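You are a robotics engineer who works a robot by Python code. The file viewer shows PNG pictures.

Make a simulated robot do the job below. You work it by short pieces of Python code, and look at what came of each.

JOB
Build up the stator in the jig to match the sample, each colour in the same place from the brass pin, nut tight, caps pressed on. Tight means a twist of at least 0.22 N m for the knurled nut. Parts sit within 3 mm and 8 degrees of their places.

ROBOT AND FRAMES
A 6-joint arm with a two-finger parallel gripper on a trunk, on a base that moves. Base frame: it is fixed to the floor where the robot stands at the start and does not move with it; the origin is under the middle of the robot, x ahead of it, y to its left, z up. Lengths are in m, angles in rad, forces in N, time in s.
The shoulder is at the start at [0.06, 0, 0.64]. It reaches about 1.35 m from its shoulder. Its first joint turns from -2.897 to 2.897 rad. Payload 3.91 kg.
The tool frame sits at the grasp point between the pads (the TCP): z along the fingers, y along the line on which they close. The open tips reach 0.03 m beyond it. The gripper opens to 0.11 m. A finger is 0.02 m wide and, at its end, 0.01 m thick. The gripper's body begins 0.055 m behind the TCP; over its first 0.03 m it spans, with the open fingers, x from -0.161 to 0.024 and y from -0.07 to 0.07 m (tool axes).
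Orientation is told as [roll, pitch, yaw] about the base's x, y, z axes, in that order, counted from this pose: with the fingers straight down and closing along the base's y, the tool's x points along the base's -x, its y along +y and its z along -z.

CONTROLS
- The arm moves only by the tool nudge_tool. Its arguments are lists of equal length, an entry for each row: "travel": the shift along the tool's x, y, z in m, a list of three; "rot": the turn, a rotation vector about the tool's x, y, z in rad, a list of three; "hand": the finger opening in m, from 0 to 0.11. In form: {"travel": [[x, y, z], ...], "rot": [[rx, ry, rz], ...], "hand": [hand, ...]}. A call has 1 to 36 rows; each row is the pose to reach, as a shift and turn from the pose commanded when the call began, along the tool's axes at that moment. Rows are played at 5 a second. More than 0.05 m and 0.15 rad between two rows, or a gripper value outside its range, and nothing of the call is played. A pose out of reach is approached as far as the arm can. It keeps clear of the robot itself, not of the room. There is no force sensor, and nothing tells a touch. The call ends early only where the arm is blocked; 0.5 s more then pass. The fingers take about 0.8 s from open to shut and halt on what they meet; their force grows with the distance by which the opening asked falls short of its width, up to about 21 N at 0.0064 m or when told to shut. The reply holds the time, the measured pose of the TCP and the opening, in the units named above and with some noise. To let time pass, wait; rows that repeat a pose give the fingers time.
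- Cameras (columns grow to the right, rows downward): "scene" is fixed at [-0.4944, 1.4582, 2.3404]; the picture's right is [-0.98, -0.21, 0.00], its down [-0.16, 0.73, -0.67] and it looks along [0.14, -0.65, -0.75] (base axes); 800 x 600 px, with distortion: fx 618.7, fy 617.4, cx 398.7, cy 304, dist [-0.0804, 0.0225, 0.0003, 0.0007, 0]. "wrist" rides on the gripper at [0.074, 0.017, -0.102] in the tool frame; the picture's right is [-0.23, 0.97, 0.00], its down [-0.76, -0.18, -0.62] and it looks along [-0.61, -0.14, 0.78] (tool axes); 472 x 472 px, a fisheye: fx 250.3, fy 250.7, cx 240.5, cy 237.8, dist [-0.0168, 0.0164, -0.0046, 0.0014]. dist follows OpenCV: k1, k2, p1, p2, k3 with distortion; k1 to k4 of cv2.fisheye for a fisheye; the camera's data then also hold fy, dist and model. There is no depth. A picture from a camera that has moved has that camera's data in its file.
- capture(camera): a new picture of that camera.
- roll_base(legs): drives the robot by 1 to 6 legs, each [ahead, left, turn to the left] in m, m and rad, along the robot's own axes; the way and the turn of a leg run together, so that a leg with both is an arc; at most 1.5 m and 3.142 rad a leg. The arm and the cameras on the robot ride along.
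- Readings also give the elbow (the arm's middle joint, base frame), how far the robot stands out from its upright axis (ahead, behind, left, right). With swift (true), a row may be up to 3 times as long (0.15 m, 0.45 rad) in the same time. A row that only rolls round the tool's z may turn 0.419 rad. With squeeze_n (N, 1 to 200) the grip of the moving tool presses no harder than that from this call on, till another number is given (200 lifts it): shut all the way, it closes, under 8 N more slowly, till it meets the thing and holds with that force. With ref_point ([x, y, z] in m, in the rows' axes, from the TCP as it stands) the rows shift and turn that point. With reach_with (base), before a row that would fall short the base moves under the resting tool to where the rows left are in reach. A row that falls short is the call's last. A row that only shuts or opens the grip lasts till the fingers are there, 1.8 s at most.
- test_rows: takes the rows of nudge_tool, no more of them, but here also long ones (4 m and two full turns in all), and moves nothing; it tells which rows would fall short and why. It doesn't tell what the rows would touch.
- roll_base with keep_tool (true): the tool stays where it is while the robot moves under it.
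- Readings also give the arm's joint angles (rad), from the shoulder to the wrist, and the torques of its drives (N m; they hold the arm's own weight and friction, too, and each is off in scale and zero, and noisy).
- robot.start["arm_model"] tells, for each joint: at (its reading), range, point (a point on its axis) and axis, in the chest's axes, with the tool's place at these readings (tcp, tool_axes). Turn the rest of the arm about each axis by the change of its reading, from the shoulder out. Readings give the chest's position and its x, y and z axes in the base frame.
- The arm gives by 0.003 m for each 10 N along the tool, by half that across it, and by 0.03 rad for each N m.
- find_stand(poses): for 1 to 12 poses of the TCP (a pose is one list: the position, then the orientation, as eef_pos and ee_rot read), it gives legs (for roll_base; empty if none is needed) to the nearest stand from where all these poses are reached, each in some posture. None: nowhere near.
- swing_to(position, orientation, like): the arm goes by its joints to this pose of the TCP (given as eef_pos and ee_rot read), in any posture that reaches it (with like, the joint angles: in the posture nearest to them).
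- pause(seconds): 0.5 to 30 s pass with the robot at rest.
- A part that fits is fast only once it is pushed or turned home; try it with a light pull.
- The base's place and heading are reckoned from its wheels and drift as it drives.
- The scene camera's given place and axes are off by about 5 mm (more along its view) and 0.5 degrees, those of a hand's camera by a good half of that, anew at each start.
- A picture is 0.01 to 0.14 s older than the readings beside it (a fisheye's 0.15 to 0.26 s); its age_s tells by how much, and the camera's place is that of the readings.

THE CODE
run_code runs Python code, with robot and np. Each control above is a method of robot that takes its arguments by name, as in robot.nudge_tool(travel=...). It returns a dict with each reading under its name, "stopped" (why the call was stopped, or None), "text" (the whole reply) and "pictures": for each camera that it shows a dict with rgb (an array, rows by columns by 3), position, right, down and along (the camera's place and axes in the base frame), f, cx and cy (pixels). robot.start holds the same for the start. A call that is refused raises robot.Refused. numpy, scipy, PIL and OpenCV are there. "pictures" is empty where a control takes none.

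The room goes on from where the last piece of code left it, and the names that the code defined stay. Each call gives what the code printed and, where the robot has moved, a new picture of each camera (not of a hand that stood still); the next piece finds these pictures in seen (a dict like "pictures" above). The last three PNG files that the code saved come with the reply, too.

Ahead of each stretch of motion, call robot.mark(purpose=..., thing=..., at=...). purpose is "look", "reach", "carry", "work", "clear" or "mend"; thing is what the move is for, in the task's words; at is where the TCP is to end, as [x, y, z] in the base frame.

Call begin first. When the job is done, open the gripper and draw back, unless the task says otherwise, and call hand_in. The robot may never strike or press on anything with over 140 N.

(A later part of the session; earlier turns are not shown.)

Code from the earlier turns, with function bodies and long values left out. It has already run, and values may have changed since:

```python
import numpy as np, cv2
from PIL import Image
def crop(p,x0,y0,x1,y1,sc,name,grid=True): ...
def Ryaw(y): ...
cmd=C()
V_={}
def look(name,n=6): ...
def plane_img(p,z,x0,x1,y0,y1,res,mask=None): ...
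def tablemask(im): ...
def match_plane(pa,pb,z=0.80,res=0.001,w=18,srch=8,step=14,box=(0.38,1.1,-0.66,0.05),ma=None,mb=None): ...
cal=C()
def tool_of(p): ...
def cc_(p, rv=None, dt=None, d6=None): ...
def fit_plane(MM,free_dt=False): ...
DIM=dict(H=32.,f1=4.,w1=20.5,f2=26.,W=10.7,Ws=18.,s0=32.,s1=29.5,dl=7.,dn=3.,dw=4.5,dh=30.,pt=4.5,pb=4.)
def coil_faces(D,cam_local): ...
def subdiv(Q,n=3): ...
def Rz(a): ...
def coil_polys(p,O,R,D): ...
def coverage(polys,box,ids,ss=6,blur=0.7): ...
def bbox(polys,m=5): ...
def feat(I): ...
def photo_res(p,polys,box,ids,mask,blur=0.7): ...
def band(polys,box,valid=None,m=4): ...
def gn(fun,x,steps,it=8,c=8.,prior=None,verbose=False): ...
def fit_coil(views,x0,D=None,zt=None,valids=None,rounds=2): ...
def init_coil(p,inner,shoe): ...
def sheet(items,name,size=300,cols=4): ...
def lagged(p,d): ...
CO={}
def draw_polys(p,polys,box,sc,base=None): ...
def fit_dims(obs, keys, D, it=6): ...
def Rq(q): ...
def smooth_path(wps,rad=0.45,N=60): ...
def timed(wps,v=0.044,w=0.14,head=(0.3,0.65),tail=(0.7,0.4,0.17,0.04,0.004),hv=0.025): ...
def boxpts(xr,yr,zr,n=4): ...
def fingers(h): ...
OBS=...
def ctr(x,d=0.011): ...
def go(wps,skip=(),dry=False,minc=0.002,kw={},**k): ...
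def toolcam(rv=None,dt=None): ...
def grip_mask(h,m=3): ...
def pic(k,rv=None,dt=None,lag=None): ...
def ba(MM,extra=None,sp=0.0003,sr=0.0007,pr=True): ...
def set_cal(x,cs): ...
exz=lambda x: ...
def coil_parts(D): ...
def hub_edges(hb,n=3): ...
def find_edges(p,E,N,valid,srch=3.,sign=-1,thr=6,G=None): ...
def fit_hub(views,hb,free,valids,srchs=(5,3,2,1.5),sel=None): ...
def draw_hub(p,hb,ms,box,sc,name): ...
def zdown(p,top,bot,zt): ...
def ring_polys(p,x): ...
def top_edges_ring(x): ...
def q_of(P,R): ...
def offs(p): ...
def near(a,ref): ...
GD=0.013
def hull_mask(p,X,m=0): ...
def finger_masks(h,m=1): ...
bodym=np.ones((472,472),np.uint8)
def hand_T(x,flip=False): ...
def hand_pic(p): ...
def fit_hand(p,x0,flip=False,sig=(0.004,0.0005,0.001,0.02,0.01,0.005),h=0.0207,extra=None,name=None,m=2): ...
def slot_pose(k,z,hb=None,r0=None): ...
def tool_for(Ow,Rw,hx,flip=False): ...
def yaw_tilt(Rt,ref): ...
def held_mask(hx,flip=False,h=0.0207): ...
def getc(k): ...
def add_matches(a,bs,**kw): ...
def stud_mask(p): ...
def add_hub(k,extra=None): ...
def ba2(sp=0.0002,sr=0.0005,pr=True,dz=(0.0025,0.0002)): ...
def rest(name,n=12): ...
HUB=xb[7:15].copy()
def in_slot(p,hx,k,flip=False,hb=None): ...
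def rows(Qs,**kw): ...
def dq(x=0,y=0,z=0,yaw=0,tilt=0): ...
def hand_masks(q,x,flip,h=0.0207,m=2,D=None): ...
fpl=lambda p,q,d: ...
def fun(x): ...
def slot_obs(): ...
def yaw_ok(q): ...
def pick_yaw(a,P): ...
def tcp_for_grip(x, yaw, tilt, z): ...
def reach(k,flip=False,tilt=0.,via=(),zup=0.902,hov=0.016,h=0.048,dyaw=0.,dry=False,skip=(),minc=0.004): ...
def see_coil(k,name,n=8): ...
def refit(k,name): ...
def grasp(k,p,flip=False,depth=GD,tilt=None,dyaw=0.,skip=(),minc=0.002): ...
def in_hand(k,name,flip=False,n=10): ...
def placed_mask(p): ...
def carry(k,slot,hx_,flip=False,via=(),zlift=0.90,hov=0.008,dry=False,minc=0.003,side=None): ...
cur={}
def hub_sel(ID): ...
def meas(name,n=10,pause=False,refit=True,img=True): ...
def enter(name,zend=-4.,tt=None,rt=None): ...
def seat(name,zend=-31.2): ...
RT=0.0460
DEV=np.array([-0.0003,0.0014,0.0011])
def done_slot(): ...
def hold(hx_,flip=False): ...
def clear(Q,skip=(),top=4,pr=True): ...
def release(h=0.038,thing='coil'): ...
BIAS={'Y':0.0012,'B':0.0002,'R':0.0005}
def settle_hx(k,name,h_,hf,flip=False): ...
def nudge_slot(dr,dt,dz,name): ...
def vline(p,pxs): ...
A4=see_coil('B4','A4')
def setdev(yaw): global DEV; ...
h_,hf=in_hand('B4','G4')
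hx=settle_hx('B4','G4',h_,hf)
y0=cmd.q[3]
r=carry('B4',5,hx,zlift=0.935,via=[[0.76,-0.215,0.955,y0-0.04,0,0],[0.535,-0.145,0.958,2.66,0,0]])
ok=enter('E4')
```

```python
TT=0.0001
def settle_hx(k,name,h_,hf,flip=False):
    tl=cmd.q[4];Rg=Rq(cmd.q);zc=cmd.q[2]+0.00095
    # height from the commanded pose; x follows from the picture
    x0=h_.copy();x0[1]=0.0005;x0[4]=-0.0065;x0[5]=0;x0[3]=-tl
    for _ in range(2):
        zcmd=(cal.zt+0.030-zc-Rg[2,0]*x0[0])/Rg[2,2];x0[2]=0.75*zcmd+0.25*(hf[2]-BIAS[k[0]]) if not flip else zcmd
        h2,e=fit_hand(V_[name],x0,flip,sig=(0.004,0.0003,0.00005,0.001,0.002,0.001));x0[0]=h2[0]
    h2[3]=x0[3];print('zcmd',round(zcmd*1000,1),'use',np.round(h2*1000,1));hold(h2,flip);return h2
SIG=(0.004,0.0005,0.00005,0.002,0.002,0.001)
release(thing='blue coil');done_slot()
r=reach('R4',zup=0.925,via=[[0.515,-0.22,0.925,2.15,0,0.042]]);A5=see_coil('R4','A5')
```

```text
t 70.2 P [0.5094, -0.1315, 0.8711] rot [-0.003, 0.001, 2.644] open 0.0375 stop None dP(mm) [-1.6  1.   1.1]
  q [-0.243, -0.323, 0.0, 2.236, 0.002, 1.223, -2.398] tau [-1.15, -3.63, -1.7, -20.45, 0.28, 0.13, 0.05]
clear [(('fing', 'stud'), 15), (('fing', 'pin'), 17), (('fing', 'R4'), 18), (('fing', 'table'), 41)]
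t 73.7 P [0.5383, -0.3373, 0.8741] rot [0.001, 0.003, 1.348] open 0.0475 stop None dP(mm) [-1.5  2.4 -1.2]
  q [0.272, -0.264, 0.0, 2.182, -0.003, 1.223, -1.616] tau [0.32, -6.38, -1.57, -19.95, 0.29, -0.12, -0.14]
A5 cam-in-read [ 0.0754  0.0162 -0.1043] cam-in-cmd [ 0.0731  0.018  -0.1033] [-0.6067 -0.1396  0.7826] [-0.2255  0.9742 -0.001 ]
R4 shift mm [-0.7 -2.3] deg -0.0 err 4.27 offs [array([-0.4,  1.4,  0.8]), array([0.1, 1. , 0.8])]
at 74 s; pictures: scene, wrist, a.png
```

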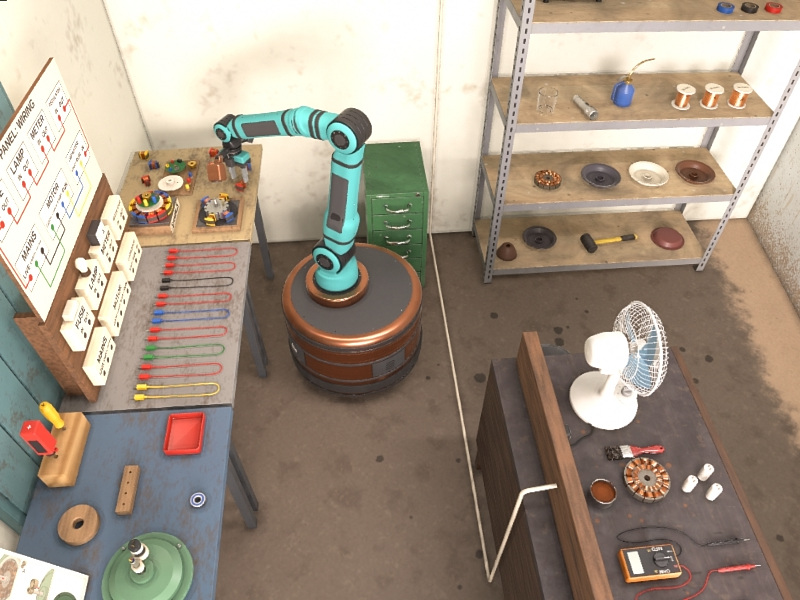

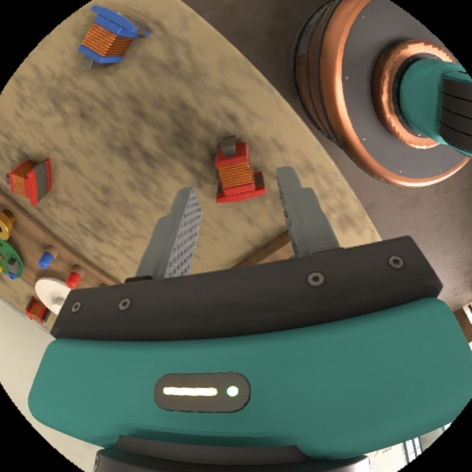

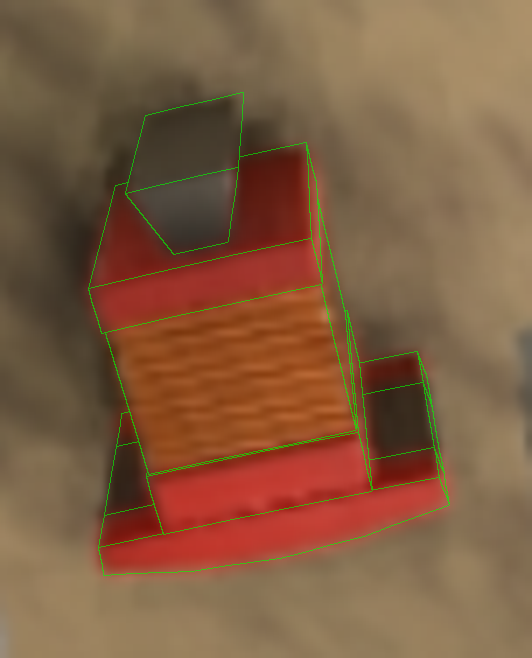

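```python
def grasp(k,p,flip=False,depth=GD,tilt=None,dyaw=0.,skip=(),minc=0.002):
    x=CO[k];dP,dr=offs(p);dP=dP.copy();dP[2]=0.00095;tilt=cmd.q[4] if tilt is None else tilt;yaw=near(x[2]+(np.pi if flip else 0)+dyaw-dr[2],cmd.q[3]);h=cmd.q[5]
    Pg=tcp_for_grip(x,yaw,tilt,cal.zt+0.030-depth+0.007)-dP
    T,Q=timed([cmd.q,[Pg[0],Pg[1],Pg[2]+depth+0.006,yaw,tilt,h],[*Pg,yaw,tilt,h]],v=0.016,head=(0.5,),tail=(0.55,0.18,0.03));o=clear(Q[::6],(k,)+tuple(skip));assert o[0][1]>minc
    r=rows(np.vstack([T,np.r_[T[-1][:5],0]]));del OBS[k];return r
r=grasp('R4',A5,depth=0.011);h_,hf=in_hand('R4','G5');hx=settle_hx('R4','G5',h_,hf)
assert abs(r['opening']-0.0205)<0.001
y0=cmd.q[3];setdev(HUB[3]+1*np.pi/6)
r=carry('R4',1,hx,zlift=0.915,via=[[0.615,-0.20,0.925,0.8,0,0]]);meas('H5',pause=True);
```

```text
clear [(('fing', 'table'), 19), (('box', 'stud'), 38), (('box', 'pin'), 42), (('box', 'slot9'), 52)]
t 75.6 P [0.5382, -0.3419, 0.8474] rot [0.003, 0.003, 1.348] open 0.0206 stop None dP(mm) [-1.3  1.6  0. ]
  q [0.279, -0.246, 0.0, 2.22, -0.003, 1.169, -1.623] tau [0.81, -7.07, -2.34, -19.61, 0.33, -0.16, -0.16]
G5 cam-in-read [ 0.0732  0.0168 -0.103 ] cam-in-cmd [ 0.0717  0.018  -0.1033] [-0.6053 -0.1386  0.7838] [-0.225   0.9744 -0.0014]
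expected [ 1.2  0.5 18.8 -0.  -7.   0. ] 
fit [-0.6  0.5 18.8 -0.9 -7.3 -0. ] 4.9 free z [-1.5  0.2 20.5 -2.6 -7.8  0.1] free pitch [ -0.5   0.5  18.8 -11.1  -7.3  -0.4]
zcmd 19.0 use [-0.9  0.4 19.3 -0.  -6.  -0.2]
clear [(('held', 'hub'), 8), (('fing', 'table'), 18), (('held', 'slot9'), 21), (('held', 'stud'), 23)]
t 78.6 P [0.6081, -0.1291, 0.9074] rot [0.005, 0.002, 0.551] open 0.0206 stop None dP(mm) [-0.6  2.7  0.1]
  q [-0.194, -0.168, 0.0, 2.039, 0.003, 1.271, -0.354] tau [0.03, -12.9, -2.44, -21.3, 0.45, -0.36, -0.2]
H5 cam-in-read [ 0.0748  0.0166 -0.1033] cam-in-cmd [ 0.0737  0.0183 -0.1035] [-0.607  -0.1351  0.7831] [-0.2242  0.9745 -0.0056]
   hub [-1.47  0.42  0.78  0.48] 134 0.16 hand [-0.8  0.4 19.3 -1.2 -7.3 -0.4] 4.9 
   SLOT r,t,z [44.54 -1.54  7.46] rot [ 6.1 -1.3  4.1] dev [1.23 1.33 0.27]
at 79 s; pictures: scene, wrist, a.png, b.png
```

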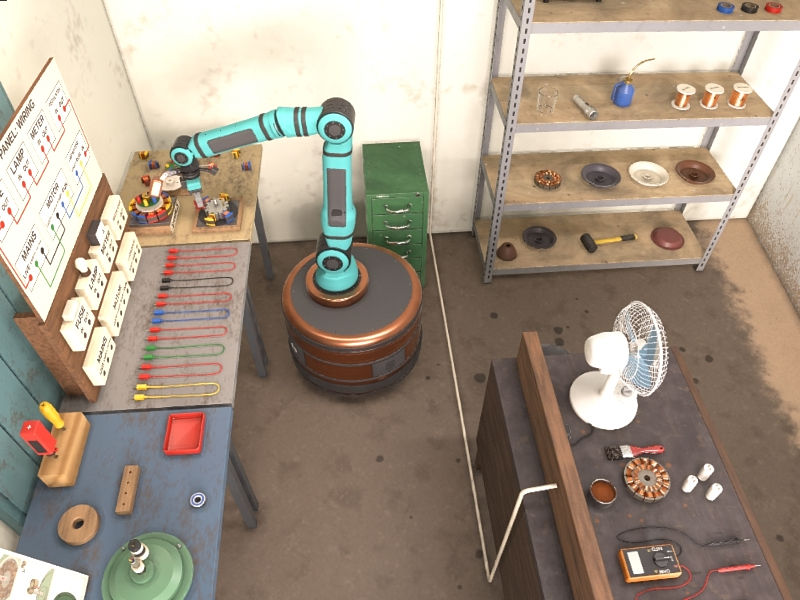

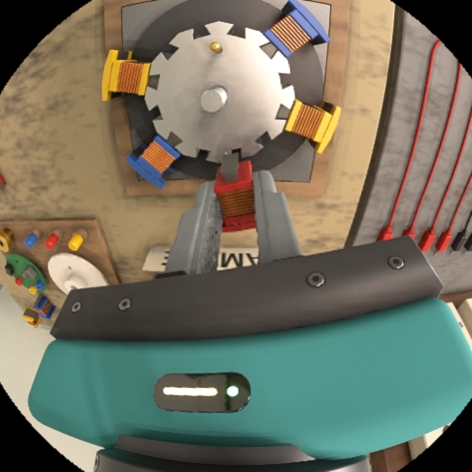

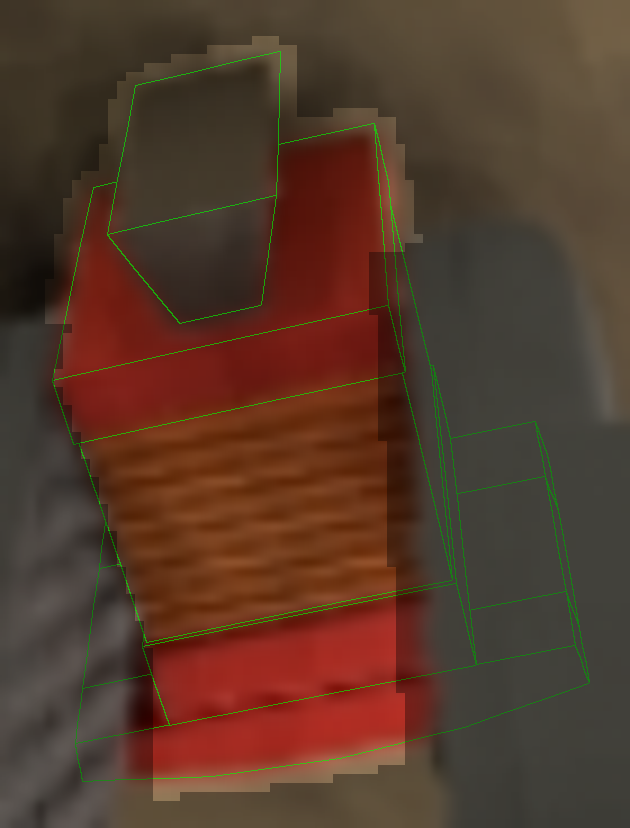

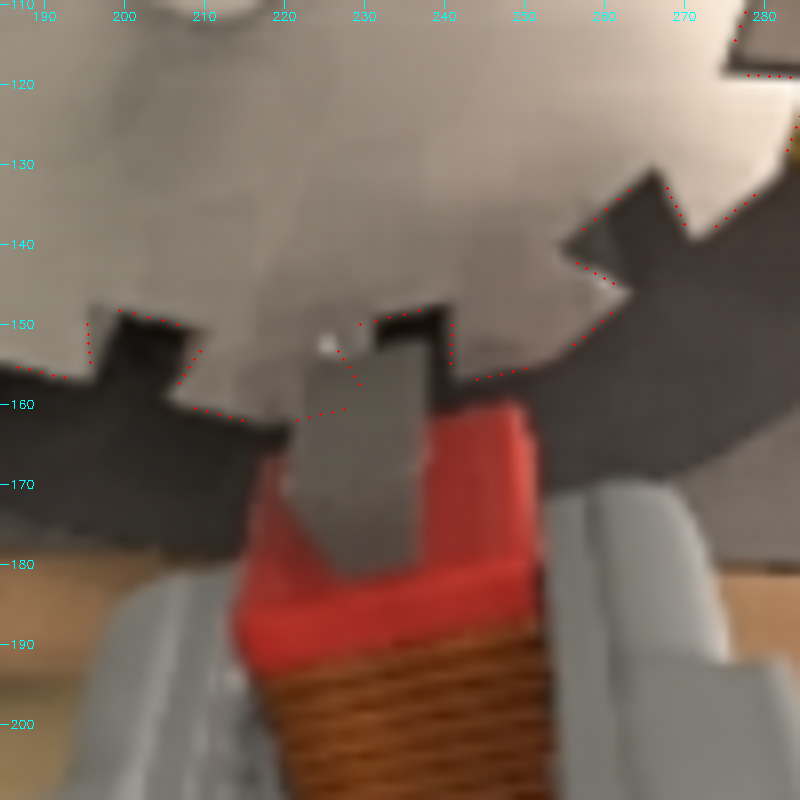

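```python
cur['hx']=cur['hxm'].copy()
clear([cmd.q+dq(z=-0.039)],('hub',))
ok=enter('E5')
if ok:
    seat('S5',-31.0);meas('S5',refit=False)
```

```text
clear [(('box', 'sc1'), 10), (('fing', 'slot11'), 14), (('fing', 'slot3'), 19), (('box', 'sample board'), 23)]
corr mm [0.381  2.1659 0.    ]
t 80.6 P [0.6083, -0.1282, 0.8954] rot [0.005, 0.002, 0.551] open 0.0206 stop None dP(mm) [-0.7  1.4 -0.4]
  q [-0.199, -0.161, 0.0, 2.054, 0.003, 1.248, -0.349] tau [-0.5, -14.3, -1.51, -21.26, 0.45, -0.28, -0.11]
E5 cam-in-read [ 0.0738  0.0189 -0.1026] cam-in-cmd [ 0.0735  0.0197 -0.1024] [-0.6071 -0.1372  0.7827] [-0.225   0.9744 -0.0037]
   hub [-1.83  1.03 -0.78 -0.5 ] 138 0.15 hand [-0.8  0.4 19.3 -1.2 -7.3 -0.4] 0 
   SLOT r,t,z [46.21  0.53 -3.54] rot [ 4.1 -1.5  4.3] dev [1.15 1.83 0.74]
IN
t 82.0 P [0.6072, -0.1285, 0.8695] rot [0.003, 0.002, 0.551] open 0.0206 stop None dP(mm) [-1.8  1.1  0.7]
  q [-0.199, -0.15, 0.0, 2.094, 0.003, 1.197, -0.351] tau [0.06, -13.24, -1.68, -20.77, 0.27, -0.16, -0.17]
S5 cam-in-read [ 0.0737  0.0159 -0.1023] cam-in-cmd [ 0.0746  0.0173 -0.1032] [-0.6063 -0.136   0.7835] [-0.2243  0.9745 -0.0044]
   hub [-1.16 -0.98 -3.02 -0.78] 133 0.16 hand [-0.8  0.4 19.3 -1.2 -7.3 -0.4] 0 
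   SLOT r,t,z [ 45.51   0.37 -27.58] rot [ 5.1 -0.4  5.2] dev [0.72 1.32 3.68]
at 82 s; pictures: scene, wrist, b.png
```

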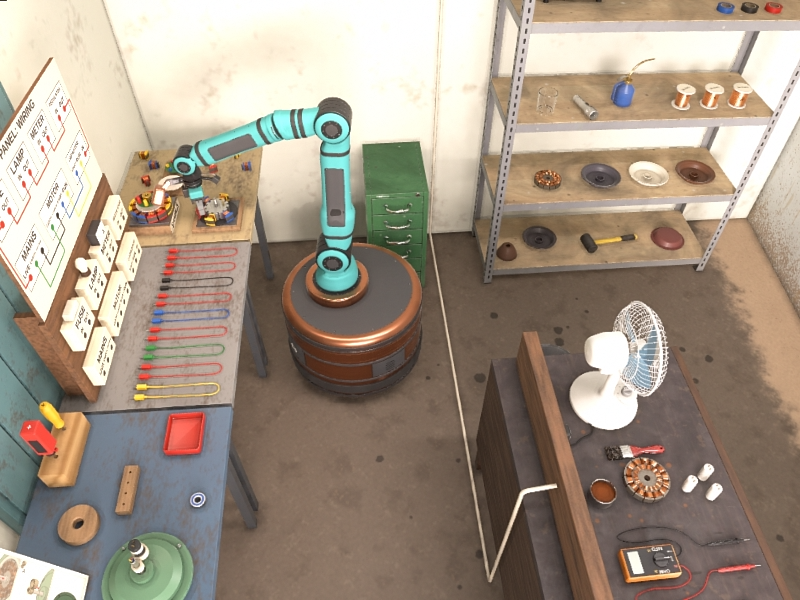

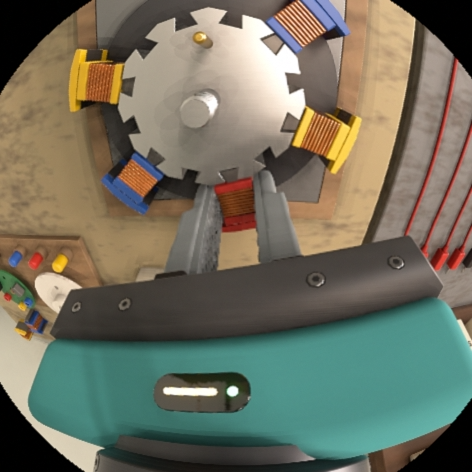

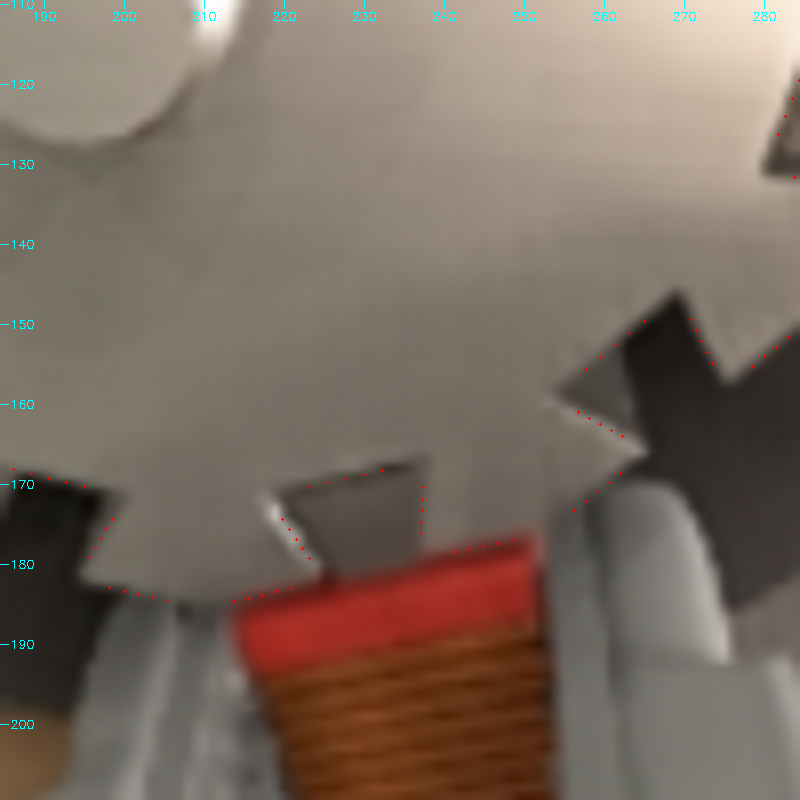

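```python
def coil_in_slot(name,k,h=None,img=None,z0=-0.030,pause=False):
    P_=V_[name];p=cc_(P_);h=P_['h'] if h is None else h;g=grip_mask(h,2);v=g&stud_mask(p)
    hb,res,ms=fit_hub([p],HUB,[0,1],[v],srchs=(3,2),sel=hub_sel);hb,res,ms=fit_hub([p],hb,[0,1,2,3],[v],srchs=(2,1.5),sel=hub_sel)
    a=hb[3]+k*np.pi/6;Rs=Rz(a)
    def pl(x):
        return [q for q in coil_polys(p,hb[:3]+Rs@np.array([x[0],x[1],x[2]]),Rs@Rz(x[3]),DIM) if q[0][-1]=='t' and q[0][0]>0]
    x=np.array([0.0457,0,z0,0]);x0=x.copy()
    for rd in range(3):
        box=bbox(pl(x));mk_=band(pl(x),box,g,2);ids={}
        x,e=gn(lambda x:photo_res(p,pl(x),box,ids,mk_),x,[2e-4,2e-4,3e-4,0.01],prior=lambda x:(x-x0)/np.array([0.0004,0.0005,0.02,0.03])*25)
    print('slot',k,'r,t,z,yaw',np.round(x*1000,1),round(e,1))
    if img: Image.fromarray(draw_polys(p,pl(x),bbox(pl(x),15),7)).save(img)
    return x
release(thing='red coil');done_slot();look('Z5');coil_in_slot('Z5',1,img='b.png')
for k in(3,5,9,11): coil_in_slot('Z5',k)
r=reach('R1',zup=0.925,dyaw=np.radians(-5),via=[[0.74,-0.26,0.93,-0.45,0,0.044]]);A6=see_coil('R1','A6')
```

```text
t 82.6 P [0.6067, -0.1279, 0.8683] rot [0.003, 0.004, 0.551] open 0.0378 stop None dP(mm) [-2.3  1.7 -0.5]
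  q [-0.199, -0.148, 0.0, 2.096, 0.003, 1.197, -0.351] tau [0.44, -13.3, -2.7, -20.04, 0.42, -0.3, -0.16]
Z5 cam-in-read [ 0.0739  0.0155 -0.1037] cam-in-cmd [ 0.0747  0.0177 -0.1035] [-0.6046 -0.1374  0.7846] [-0.2242  0.9745 -0.002 ]
slot 1 r,t,z,yaw [ 45.5   0.4 -30.4  -4.3] 6.8
slot 3 r,t,z,yaw [ 45.2   0.9 -27.7 -10.9] 7.4
slot 5 r,t,z,yaw [ 45.1  -0.2 -27.9  -1.8] 8.5
slot 9 r,t,z,yaw [ 45.   -1.1 -28.7   5.5] 6.9
slot 11 r,t,z,yaw [ 45.   -0.1 -27.7 -15.5] 6.9
clear [(('box', 'sc1'), 10), (('fing', 'R1'), 18), (('box', 'wall'), 18), (('box', 'sc2'), 23)]
t 86.8 P [0.935, -0.2884, 0.8754] rot [-0.002, 0.001, -0.907] open 0.0477 stop None dP(mm) [-1.5  2.   0.1]
  q [0.08, 0.374, 0.0, 1.447, 0.0, 1.318, 0.829] tau [0.17, -43.96, -1.24, -20.69, 0.16, -0.29, -0.09]
A6 cam-in-read [ 0.072   0.0177 -0.1019] cam-in-cmd [ 0.0745  0.0178 -0.102 ] [-0.6064 -0.142   0.7824] [-0.2246  0.9744  0.0027]
R1 shift mm [-1.3  1.1] deg -0.3 err 4.21 offs [array([ 0.1,  0.2, -0.4]), array([-1.2,  2.5,  1.7])]
at 87 s; pictures: scene, wrist, b.png, a.png
```

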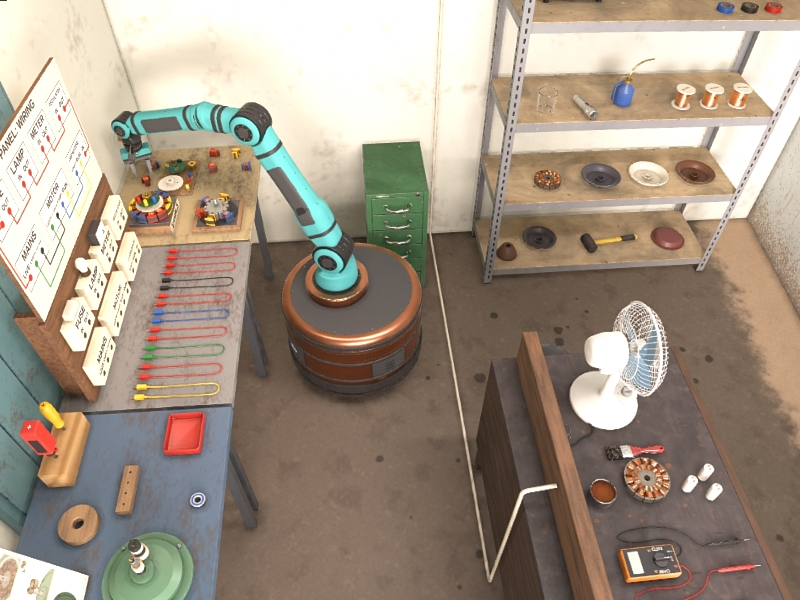

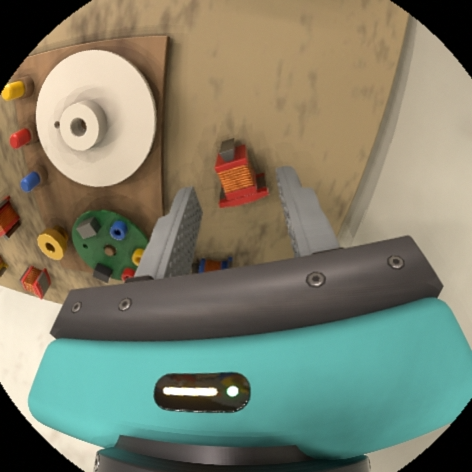

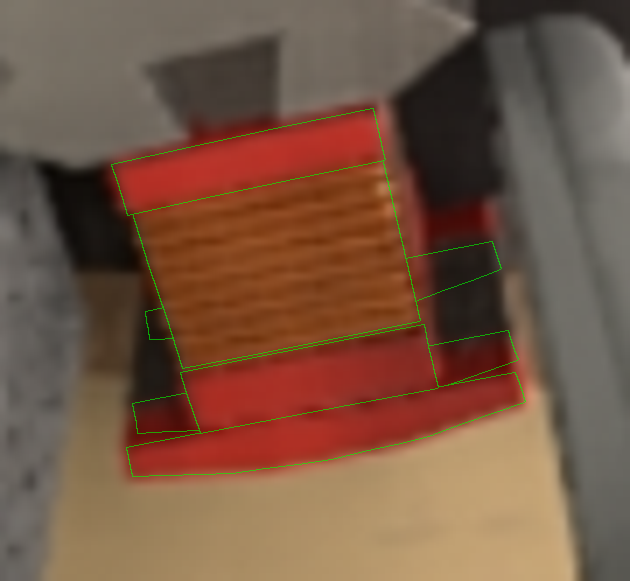

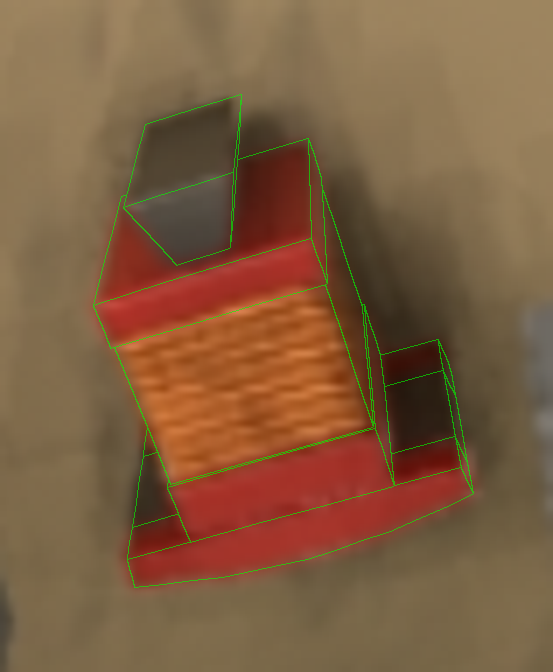

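```python
r=grasp('R1',A6,depth=0.011,dyaw=np.radians(-3),minc=0.005);h_,hf=in_hand('R1','G6');hx=settle_hx('R1','G6',h_,hf)
assert abs(r['opening']-0.0205)<0.001
y0=cmd.q[3];setdev(HUB[3]+7*np.pi/6)
r=carry('R1',7,hx,zlift=0.915,via=[[0.555,-0.245,0.925,-2.35,0,0]]);meas('H6',pause=True);
```

```text
clear [(('box', 'wall'), 15), (('fing', 'table'), 19), (('fing', 'white'), 29), (('body', 'wall'), 44)]
t 88.8 P [0.9345, -0.287, 0.8463] rot [-0.003, 0.002, -0.883] open 0.0205 stop None dP(mm) [-0.5  2.6 -1.1]
  q [0.08, 0.382, 0.0, 1.487, 0.0, 1.274, 0.806] tau [0.65, -45.39, -1.72, -20.79, 0.13, -0.34, -0.14]
G6 cam-in-read [ 0.0744  0.0155 -0.1028] cam-in-cmd [ 0.0765  0.0172 -0.1018] [-0.6031 -0.1465  0.7841] [-0.2293  0.9733  0.0055]
expected [-2.6  0.5 17.2 -0.  -7.   0. ] 
fit [-0.3  0.7 17.3 -1.  -6.4 -0.5] 5.8 free z [-1.7  0.3 19.9 -5.8 -5.8  0.7] free pitch [ -0.1   0.8  17.2 -12.5  -9.    0.2]
zcmd 19.0 use [-1.2  0.5 19.1 -0.  -6.3 -0. ]
clear [(('held', 'hub'), 8), (('held', 'pin'), 11), (('box', 'wall'), 15), (('fing', 'table'), 18)]
t 93.3 P [0.5096, -0.1898, 0.9083] rot [0.0, -0.005, -2.591] open 0.0205 stop None dP(mm) [-2.2  1.5  1.2]
  q [-0.094, -0.353, 0.0, 2.189, -0.002, 1.306, 2.69] tau [-0.85, -3.78, -1.85, -21.76, 0.04, 0.0, 0.02]
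H6 cam-in-read [ 0.0736  0.0176 -0.1035] cam-in-cmd [ 0.0731  0.0148 -0.1042] [-0.608  -0.1397  0.7815] [-0.225   0.9744 -0.0009]
   hub [-0.68 -0.29  1.51  0.31] 132 0.14 hand [-1.3  0.3 19.1 -1.7 -5.3  0.1] 5.7 
   SLOT r,t,z [48.33  0.3   7.53] rot [ 0.3 -3.3  1. ] dev [-1.84  1.63  0.38]
at 94 s; pictures: scene, wrist, a.png, b.png
```

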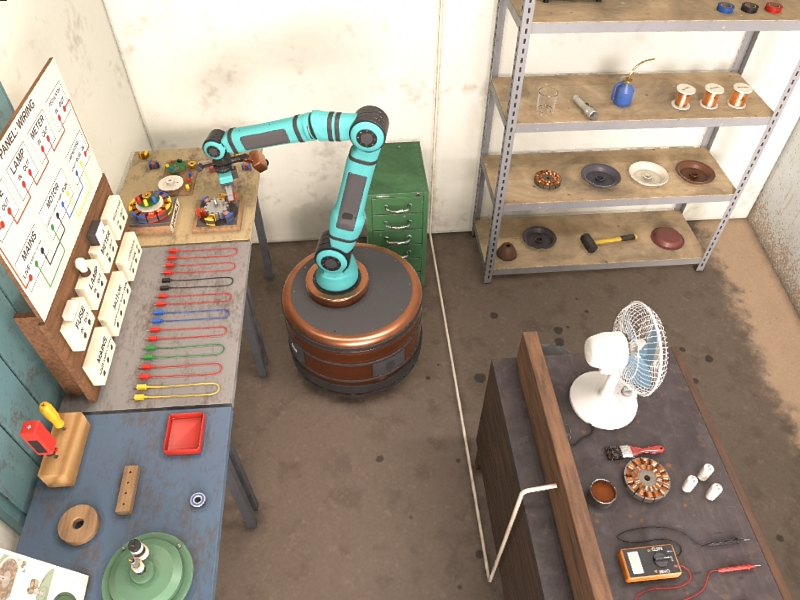

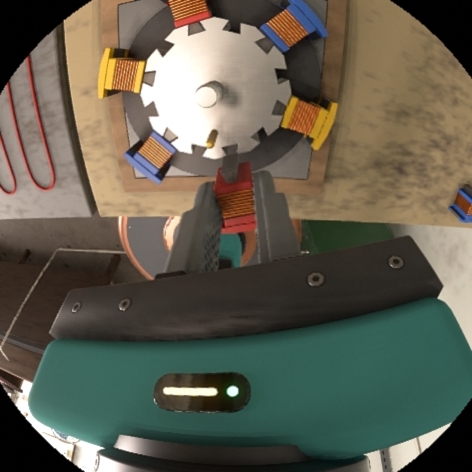

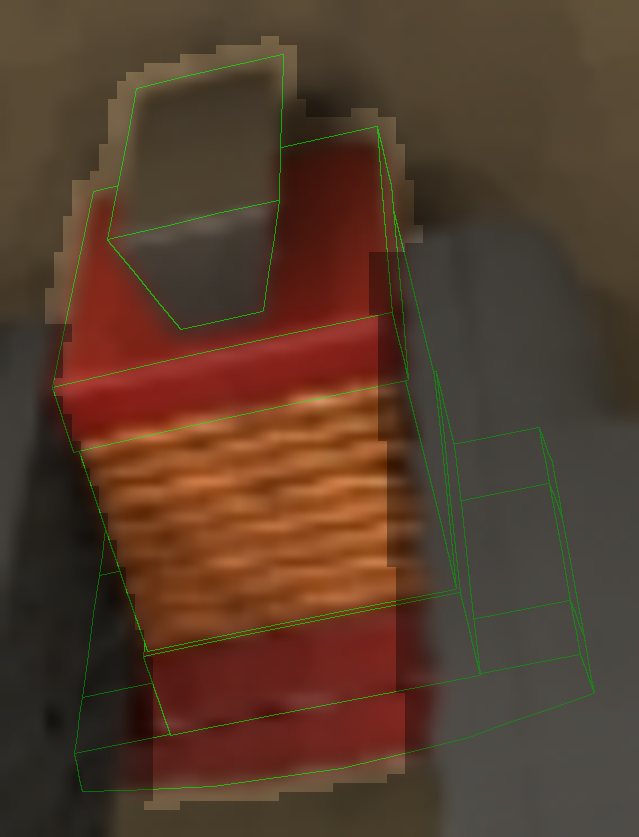

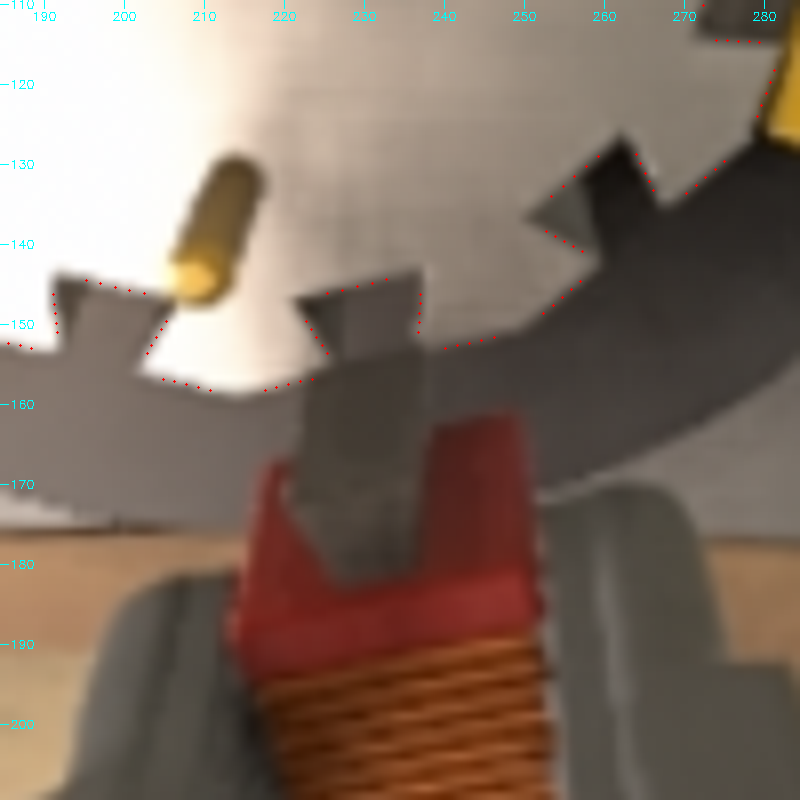

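```python
def enter(name,zend=-4.,gain=0.87):
    pos=cur['pos'];Rs=Rz(HUB[3]+cur['slot']*np.pi/6);d=gain*Rs@np.array([RT*1000-pos[0],TT*1000-pos[1],0])/1000;q0=cmd.q.copy();z0=pos[2]
    zs=[z0-(z0-1.5)*0.3,z0-(z0-1.5)*0.7,1.5,-1,zend+0.6,zend+0.05,zend];fs=[0.5,1,1,1,1,1,1]
    print('corr mm',d*1000);r=rows([q0+dq(*(d*f))+dq(z=(z-z0)/1000) for f,z in zip(fs,zs)]);cur['zc']=zend;cur['hx']=cur['hxm'].copy()
    meas(name,refit=False);ok=cur['pos'][2]<zend+2.2;print('IN' if ok else 'NOT IN');return ok
TT=0.0
ok=enter('E6')
if ok:
    seat('S6',-31.0);release(thing='red coil');done_slot();look('Z6');coil_in_slot('Z6',7,img='b.png')
```

```text
corr mm [1.5914 1.2891 0.    ]
t 95.2 P [0.5123, -0.1888, 0.8962] rot [0.0, -0.003, -2.591] open 0.0205 stop None dP(mm) [-1.1  1.3  0.6]
  q [-0.096, -0.346, 0.0, 2.204, -0.002, 1.283, 2.691] tau [-0.65, -3.23, -1.66, -21.03, 0.1, -0.03, -0.11]
E6 cam-in-read [ 0.0732  0.0169 -0.1025] cam-in-cmd [ 0.0733  0.015  -0.1029] [-0.6081 -0.1394  0.7815] [-0.2269  0.9739 -0.0028]
   hub [-0.72 -0.17 -0.76 -0.98] 127 0.15 hand [-1.3  0.3 19.1 -1.7 -5.3  0.1] 0 
   SLOT r,t,z [46.15  0.62 -3.  ] rot [ 2.2 -3.7  0.4] dev [-1.48  1.38  1.39]
IN
t 96.9 P [0.5122, -0.1891, 0.8692] rot [0.0, -0.005, -2.591] open 0.0205 stop None dP(mm) [-1.2  1.   0.6]
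  q [-0.096, -0.333, 0.0, 2.246, -0.002, 1.23, 2.691] tau [1.31, -4.05, -1.21, -20.86, 0.05, -0.36, -0.22]
t 97.5 P [0.5121, -0.1893, 0.8692] rot [-0.001, -0.005, -2.591] open 0.0373 stop None dP(mm) [-1.3  0.8  0.6]
  q [-0.096, -0.333, 0.0, 2.246, 0.0, 1.23, 2.691] tau [0.75, -2.99, -1.34, -19.46, 0.01, 0.13, -0.02]
Z6 cam-in-read [ 0.0733  0.0181 -0.1025] cam-in-cmd [ 0.0732  0.0167 -0.1027] [-0.6102 -0.141   0.7796] [-0.2249  0.9744  0.0002]
slot 7 r,t,z,yaw [ 44.8   0.8 -29.1 -29.8] 8.6
at 98 s; pictures: scene, wrist, b.png
```

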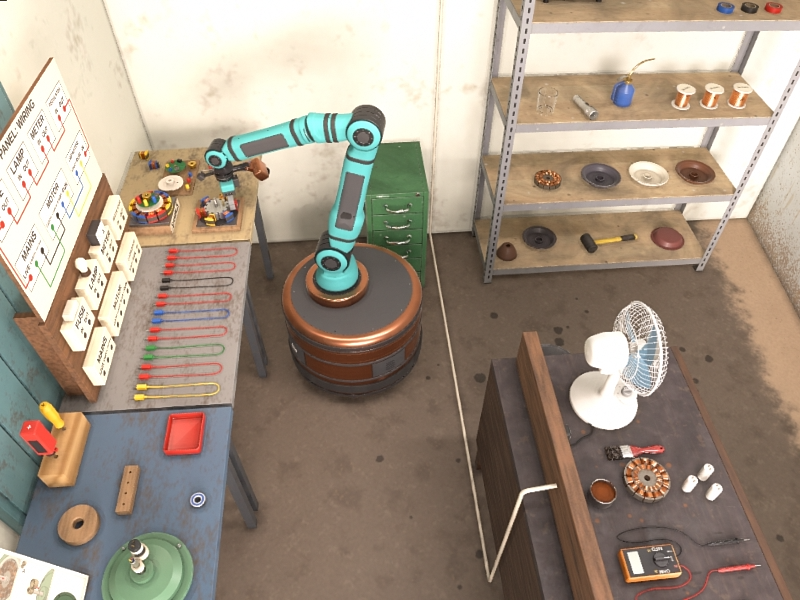

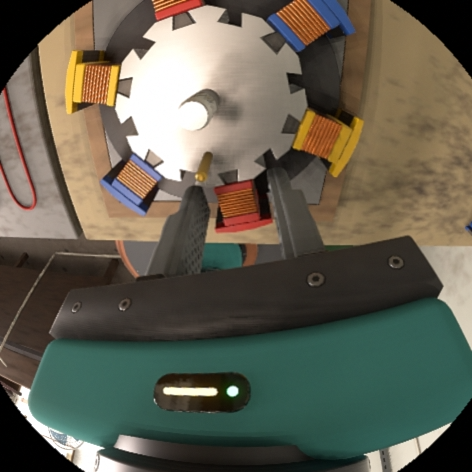

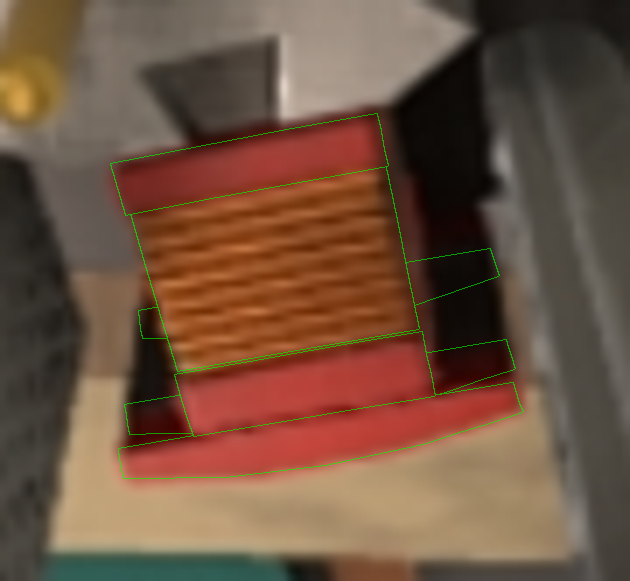

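```python
def fit_hand(p,x0,flip=False,sig=(0.004,0.0005,0.001,0.02,0.01,0.005),h=0.0207,extra=None,name=None,m=2):
    q=hand_pic(p);x=np.array(x0,float);pl=lambda x:coil_polys(q,*hand_T(x,flip),DIM)
    fl,fr=finger_masks(h)
    for rd in range(2):
        O,R=hand_T(x,flip);body=hull_mask(q,O+boxpts((0,DIM['f2']),(-DIM['W'],DIM['W']),(DIM['H']-1,DIM['H']))@R.T/1000,-1)
        if flip:
            front=hull_mask(q,O+boxpts((DIM['f2'],DIM['s1']),(-DIM['Ws'],DIM['Ws']),(0,DIM['H']))@R.T/1000,1);v=(bodym>0)&((fr==0)|(front>0))&((fl==0)|(body>0)|(front>0))
        else:
            body|=hull_mask(q,O+boxpts((0,1),(-DIM['W'],DIM['W']),(0,DIM['H']))@R.T/1000,-1);v=(bodym>0)&(fr==0)&((fl==0)|(body>0))
        if extra is not None: v&=extra>0
        box=bbox(pl(x));mk_=band(pl(x),box,v.astype(np.uint8),m);ids={}
        x,e=gn(lambda x:photo_res(q,pl(x),box,ids,mk_),x,[1.5e-4,1.5e-4,2e-4,0.01,0.01,0.01],prior=lambda x:(x-x0)/np.array(sig)*25)
    if name:
        a=draw_polys(q,pl(x),box,9);mm=np.kron(mk_,np.ones((9,9)))[...,None];Image.fromarray((a*(0.65+0.35*mm)).astype(np.uint8)).save(name)
    return x,e
r=reach('B2',flip=True,zup=0.918,via=[[0.58,-0.25,0.925,-2.65,0,0.04]],minc=0.008);A7=see_coil('B2','A7')
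```

```text
clear [(('fing', 'pin'), 15), (('cam', 'wall'), 17), (('fing', 'B2'), 17), (('fing', 'stud'), 30)]
t 102.1 P [0.9595, -0.3972, 0.8747] rot [-0.005, -0.006, -2.892] open 0.0477 stop None dP(mm) [-0.7  0.5 -0.6]
  q [0.206, 0.443, 0.0, 1.342, 0.003, 1.36, 2.688] tau [-0.16, -46.19, -1.73, -20.77, 0.13, 0.07, -0.03]
A7 cam-in-read [ 0.0738  0.0166 -0.1033] cam-in-cmd [ 0.0739  0.0162 -0.1022] [-0.6109 -0.1442  0.7785] [-0.2243  0.9745  0.0045]
B2 shift mm [-0.4 -0.3] deg -0.0 err 4.13 offs [array([-1.4,  1.4,  0.2]), array([4.5, 6.4, 2.1])]
at 102 s; pictures: scene, wrist, a.png
```

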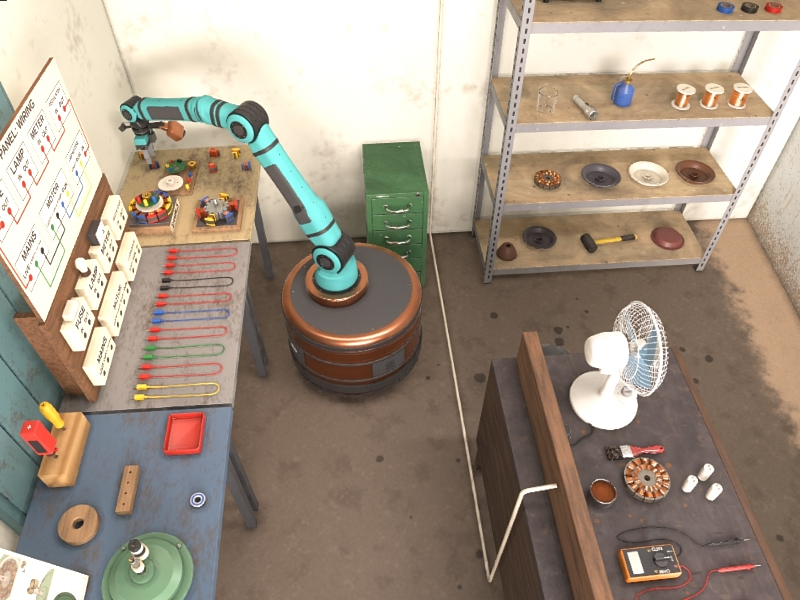

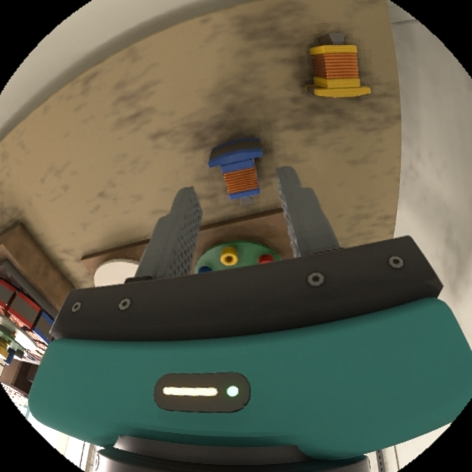

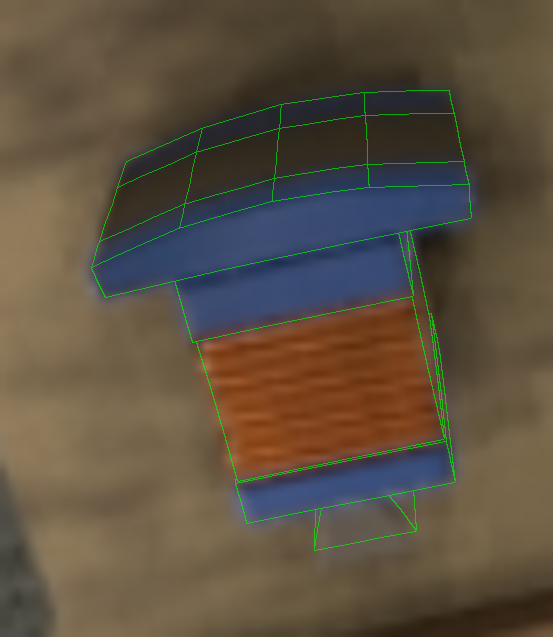

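```python
refit('Y1','A7')
r=grasp('B2',A7,flip=True,depth=0.0085,minc=0.005);h_,hf=in_hand('B2','G7',flip=True);hx=settle_hx('B2','G7',h_,hf,flip=True)
crop(V_['G7'],195,135,275,240,10,'b.png');
```

```text
Y1 shift [-0.2 -0.8] -168.0 4.7 u 0.863
clear [(('cam', 'wall'), 16), (('fing', 'table'), 21), (('fing', 'Y1'), 37), (('fing', 'green'), 50)]
t 104.0 P [0.9597, -0.3975, 0.8503] rot [-0.006, -0.007, -2.894] open 0.0206 stop None dP(mm) [-1.5  1.9  0.4]
  q [0.208, 0.452, 0.0, 1.375, 0.002, 1.318, 2.69] tau [-0.23, -46.88, -1.36, -19.81, 0.21, -0.13, -0.15]
G7 cam-in-read [ 0.0728  0.0174 -0.1023] cam-in-cmd [ 0.0726  0.0154 -0.1021] [-0.613  -0.1422  0.7772] [-0.2234  0.9747  0.0022]
expected [ 1.7  0.5 20.9 -0.  -7.   0. ] 
fit [ 0.   0.7 20.9  2.5 -5.6  0.1] 4.8 free z [ 0.3  0.8 20.1  3.2 -3.7 -0.5] free pitch [-0.   0.7 20.9 11.1 -3.6 -1.5]
zcmd 21.5 use [-0.3  0.5 21.5 -0.  -5.2  0. ]
at 104 s; pictures: scene, wrist, a.png, b.png
```

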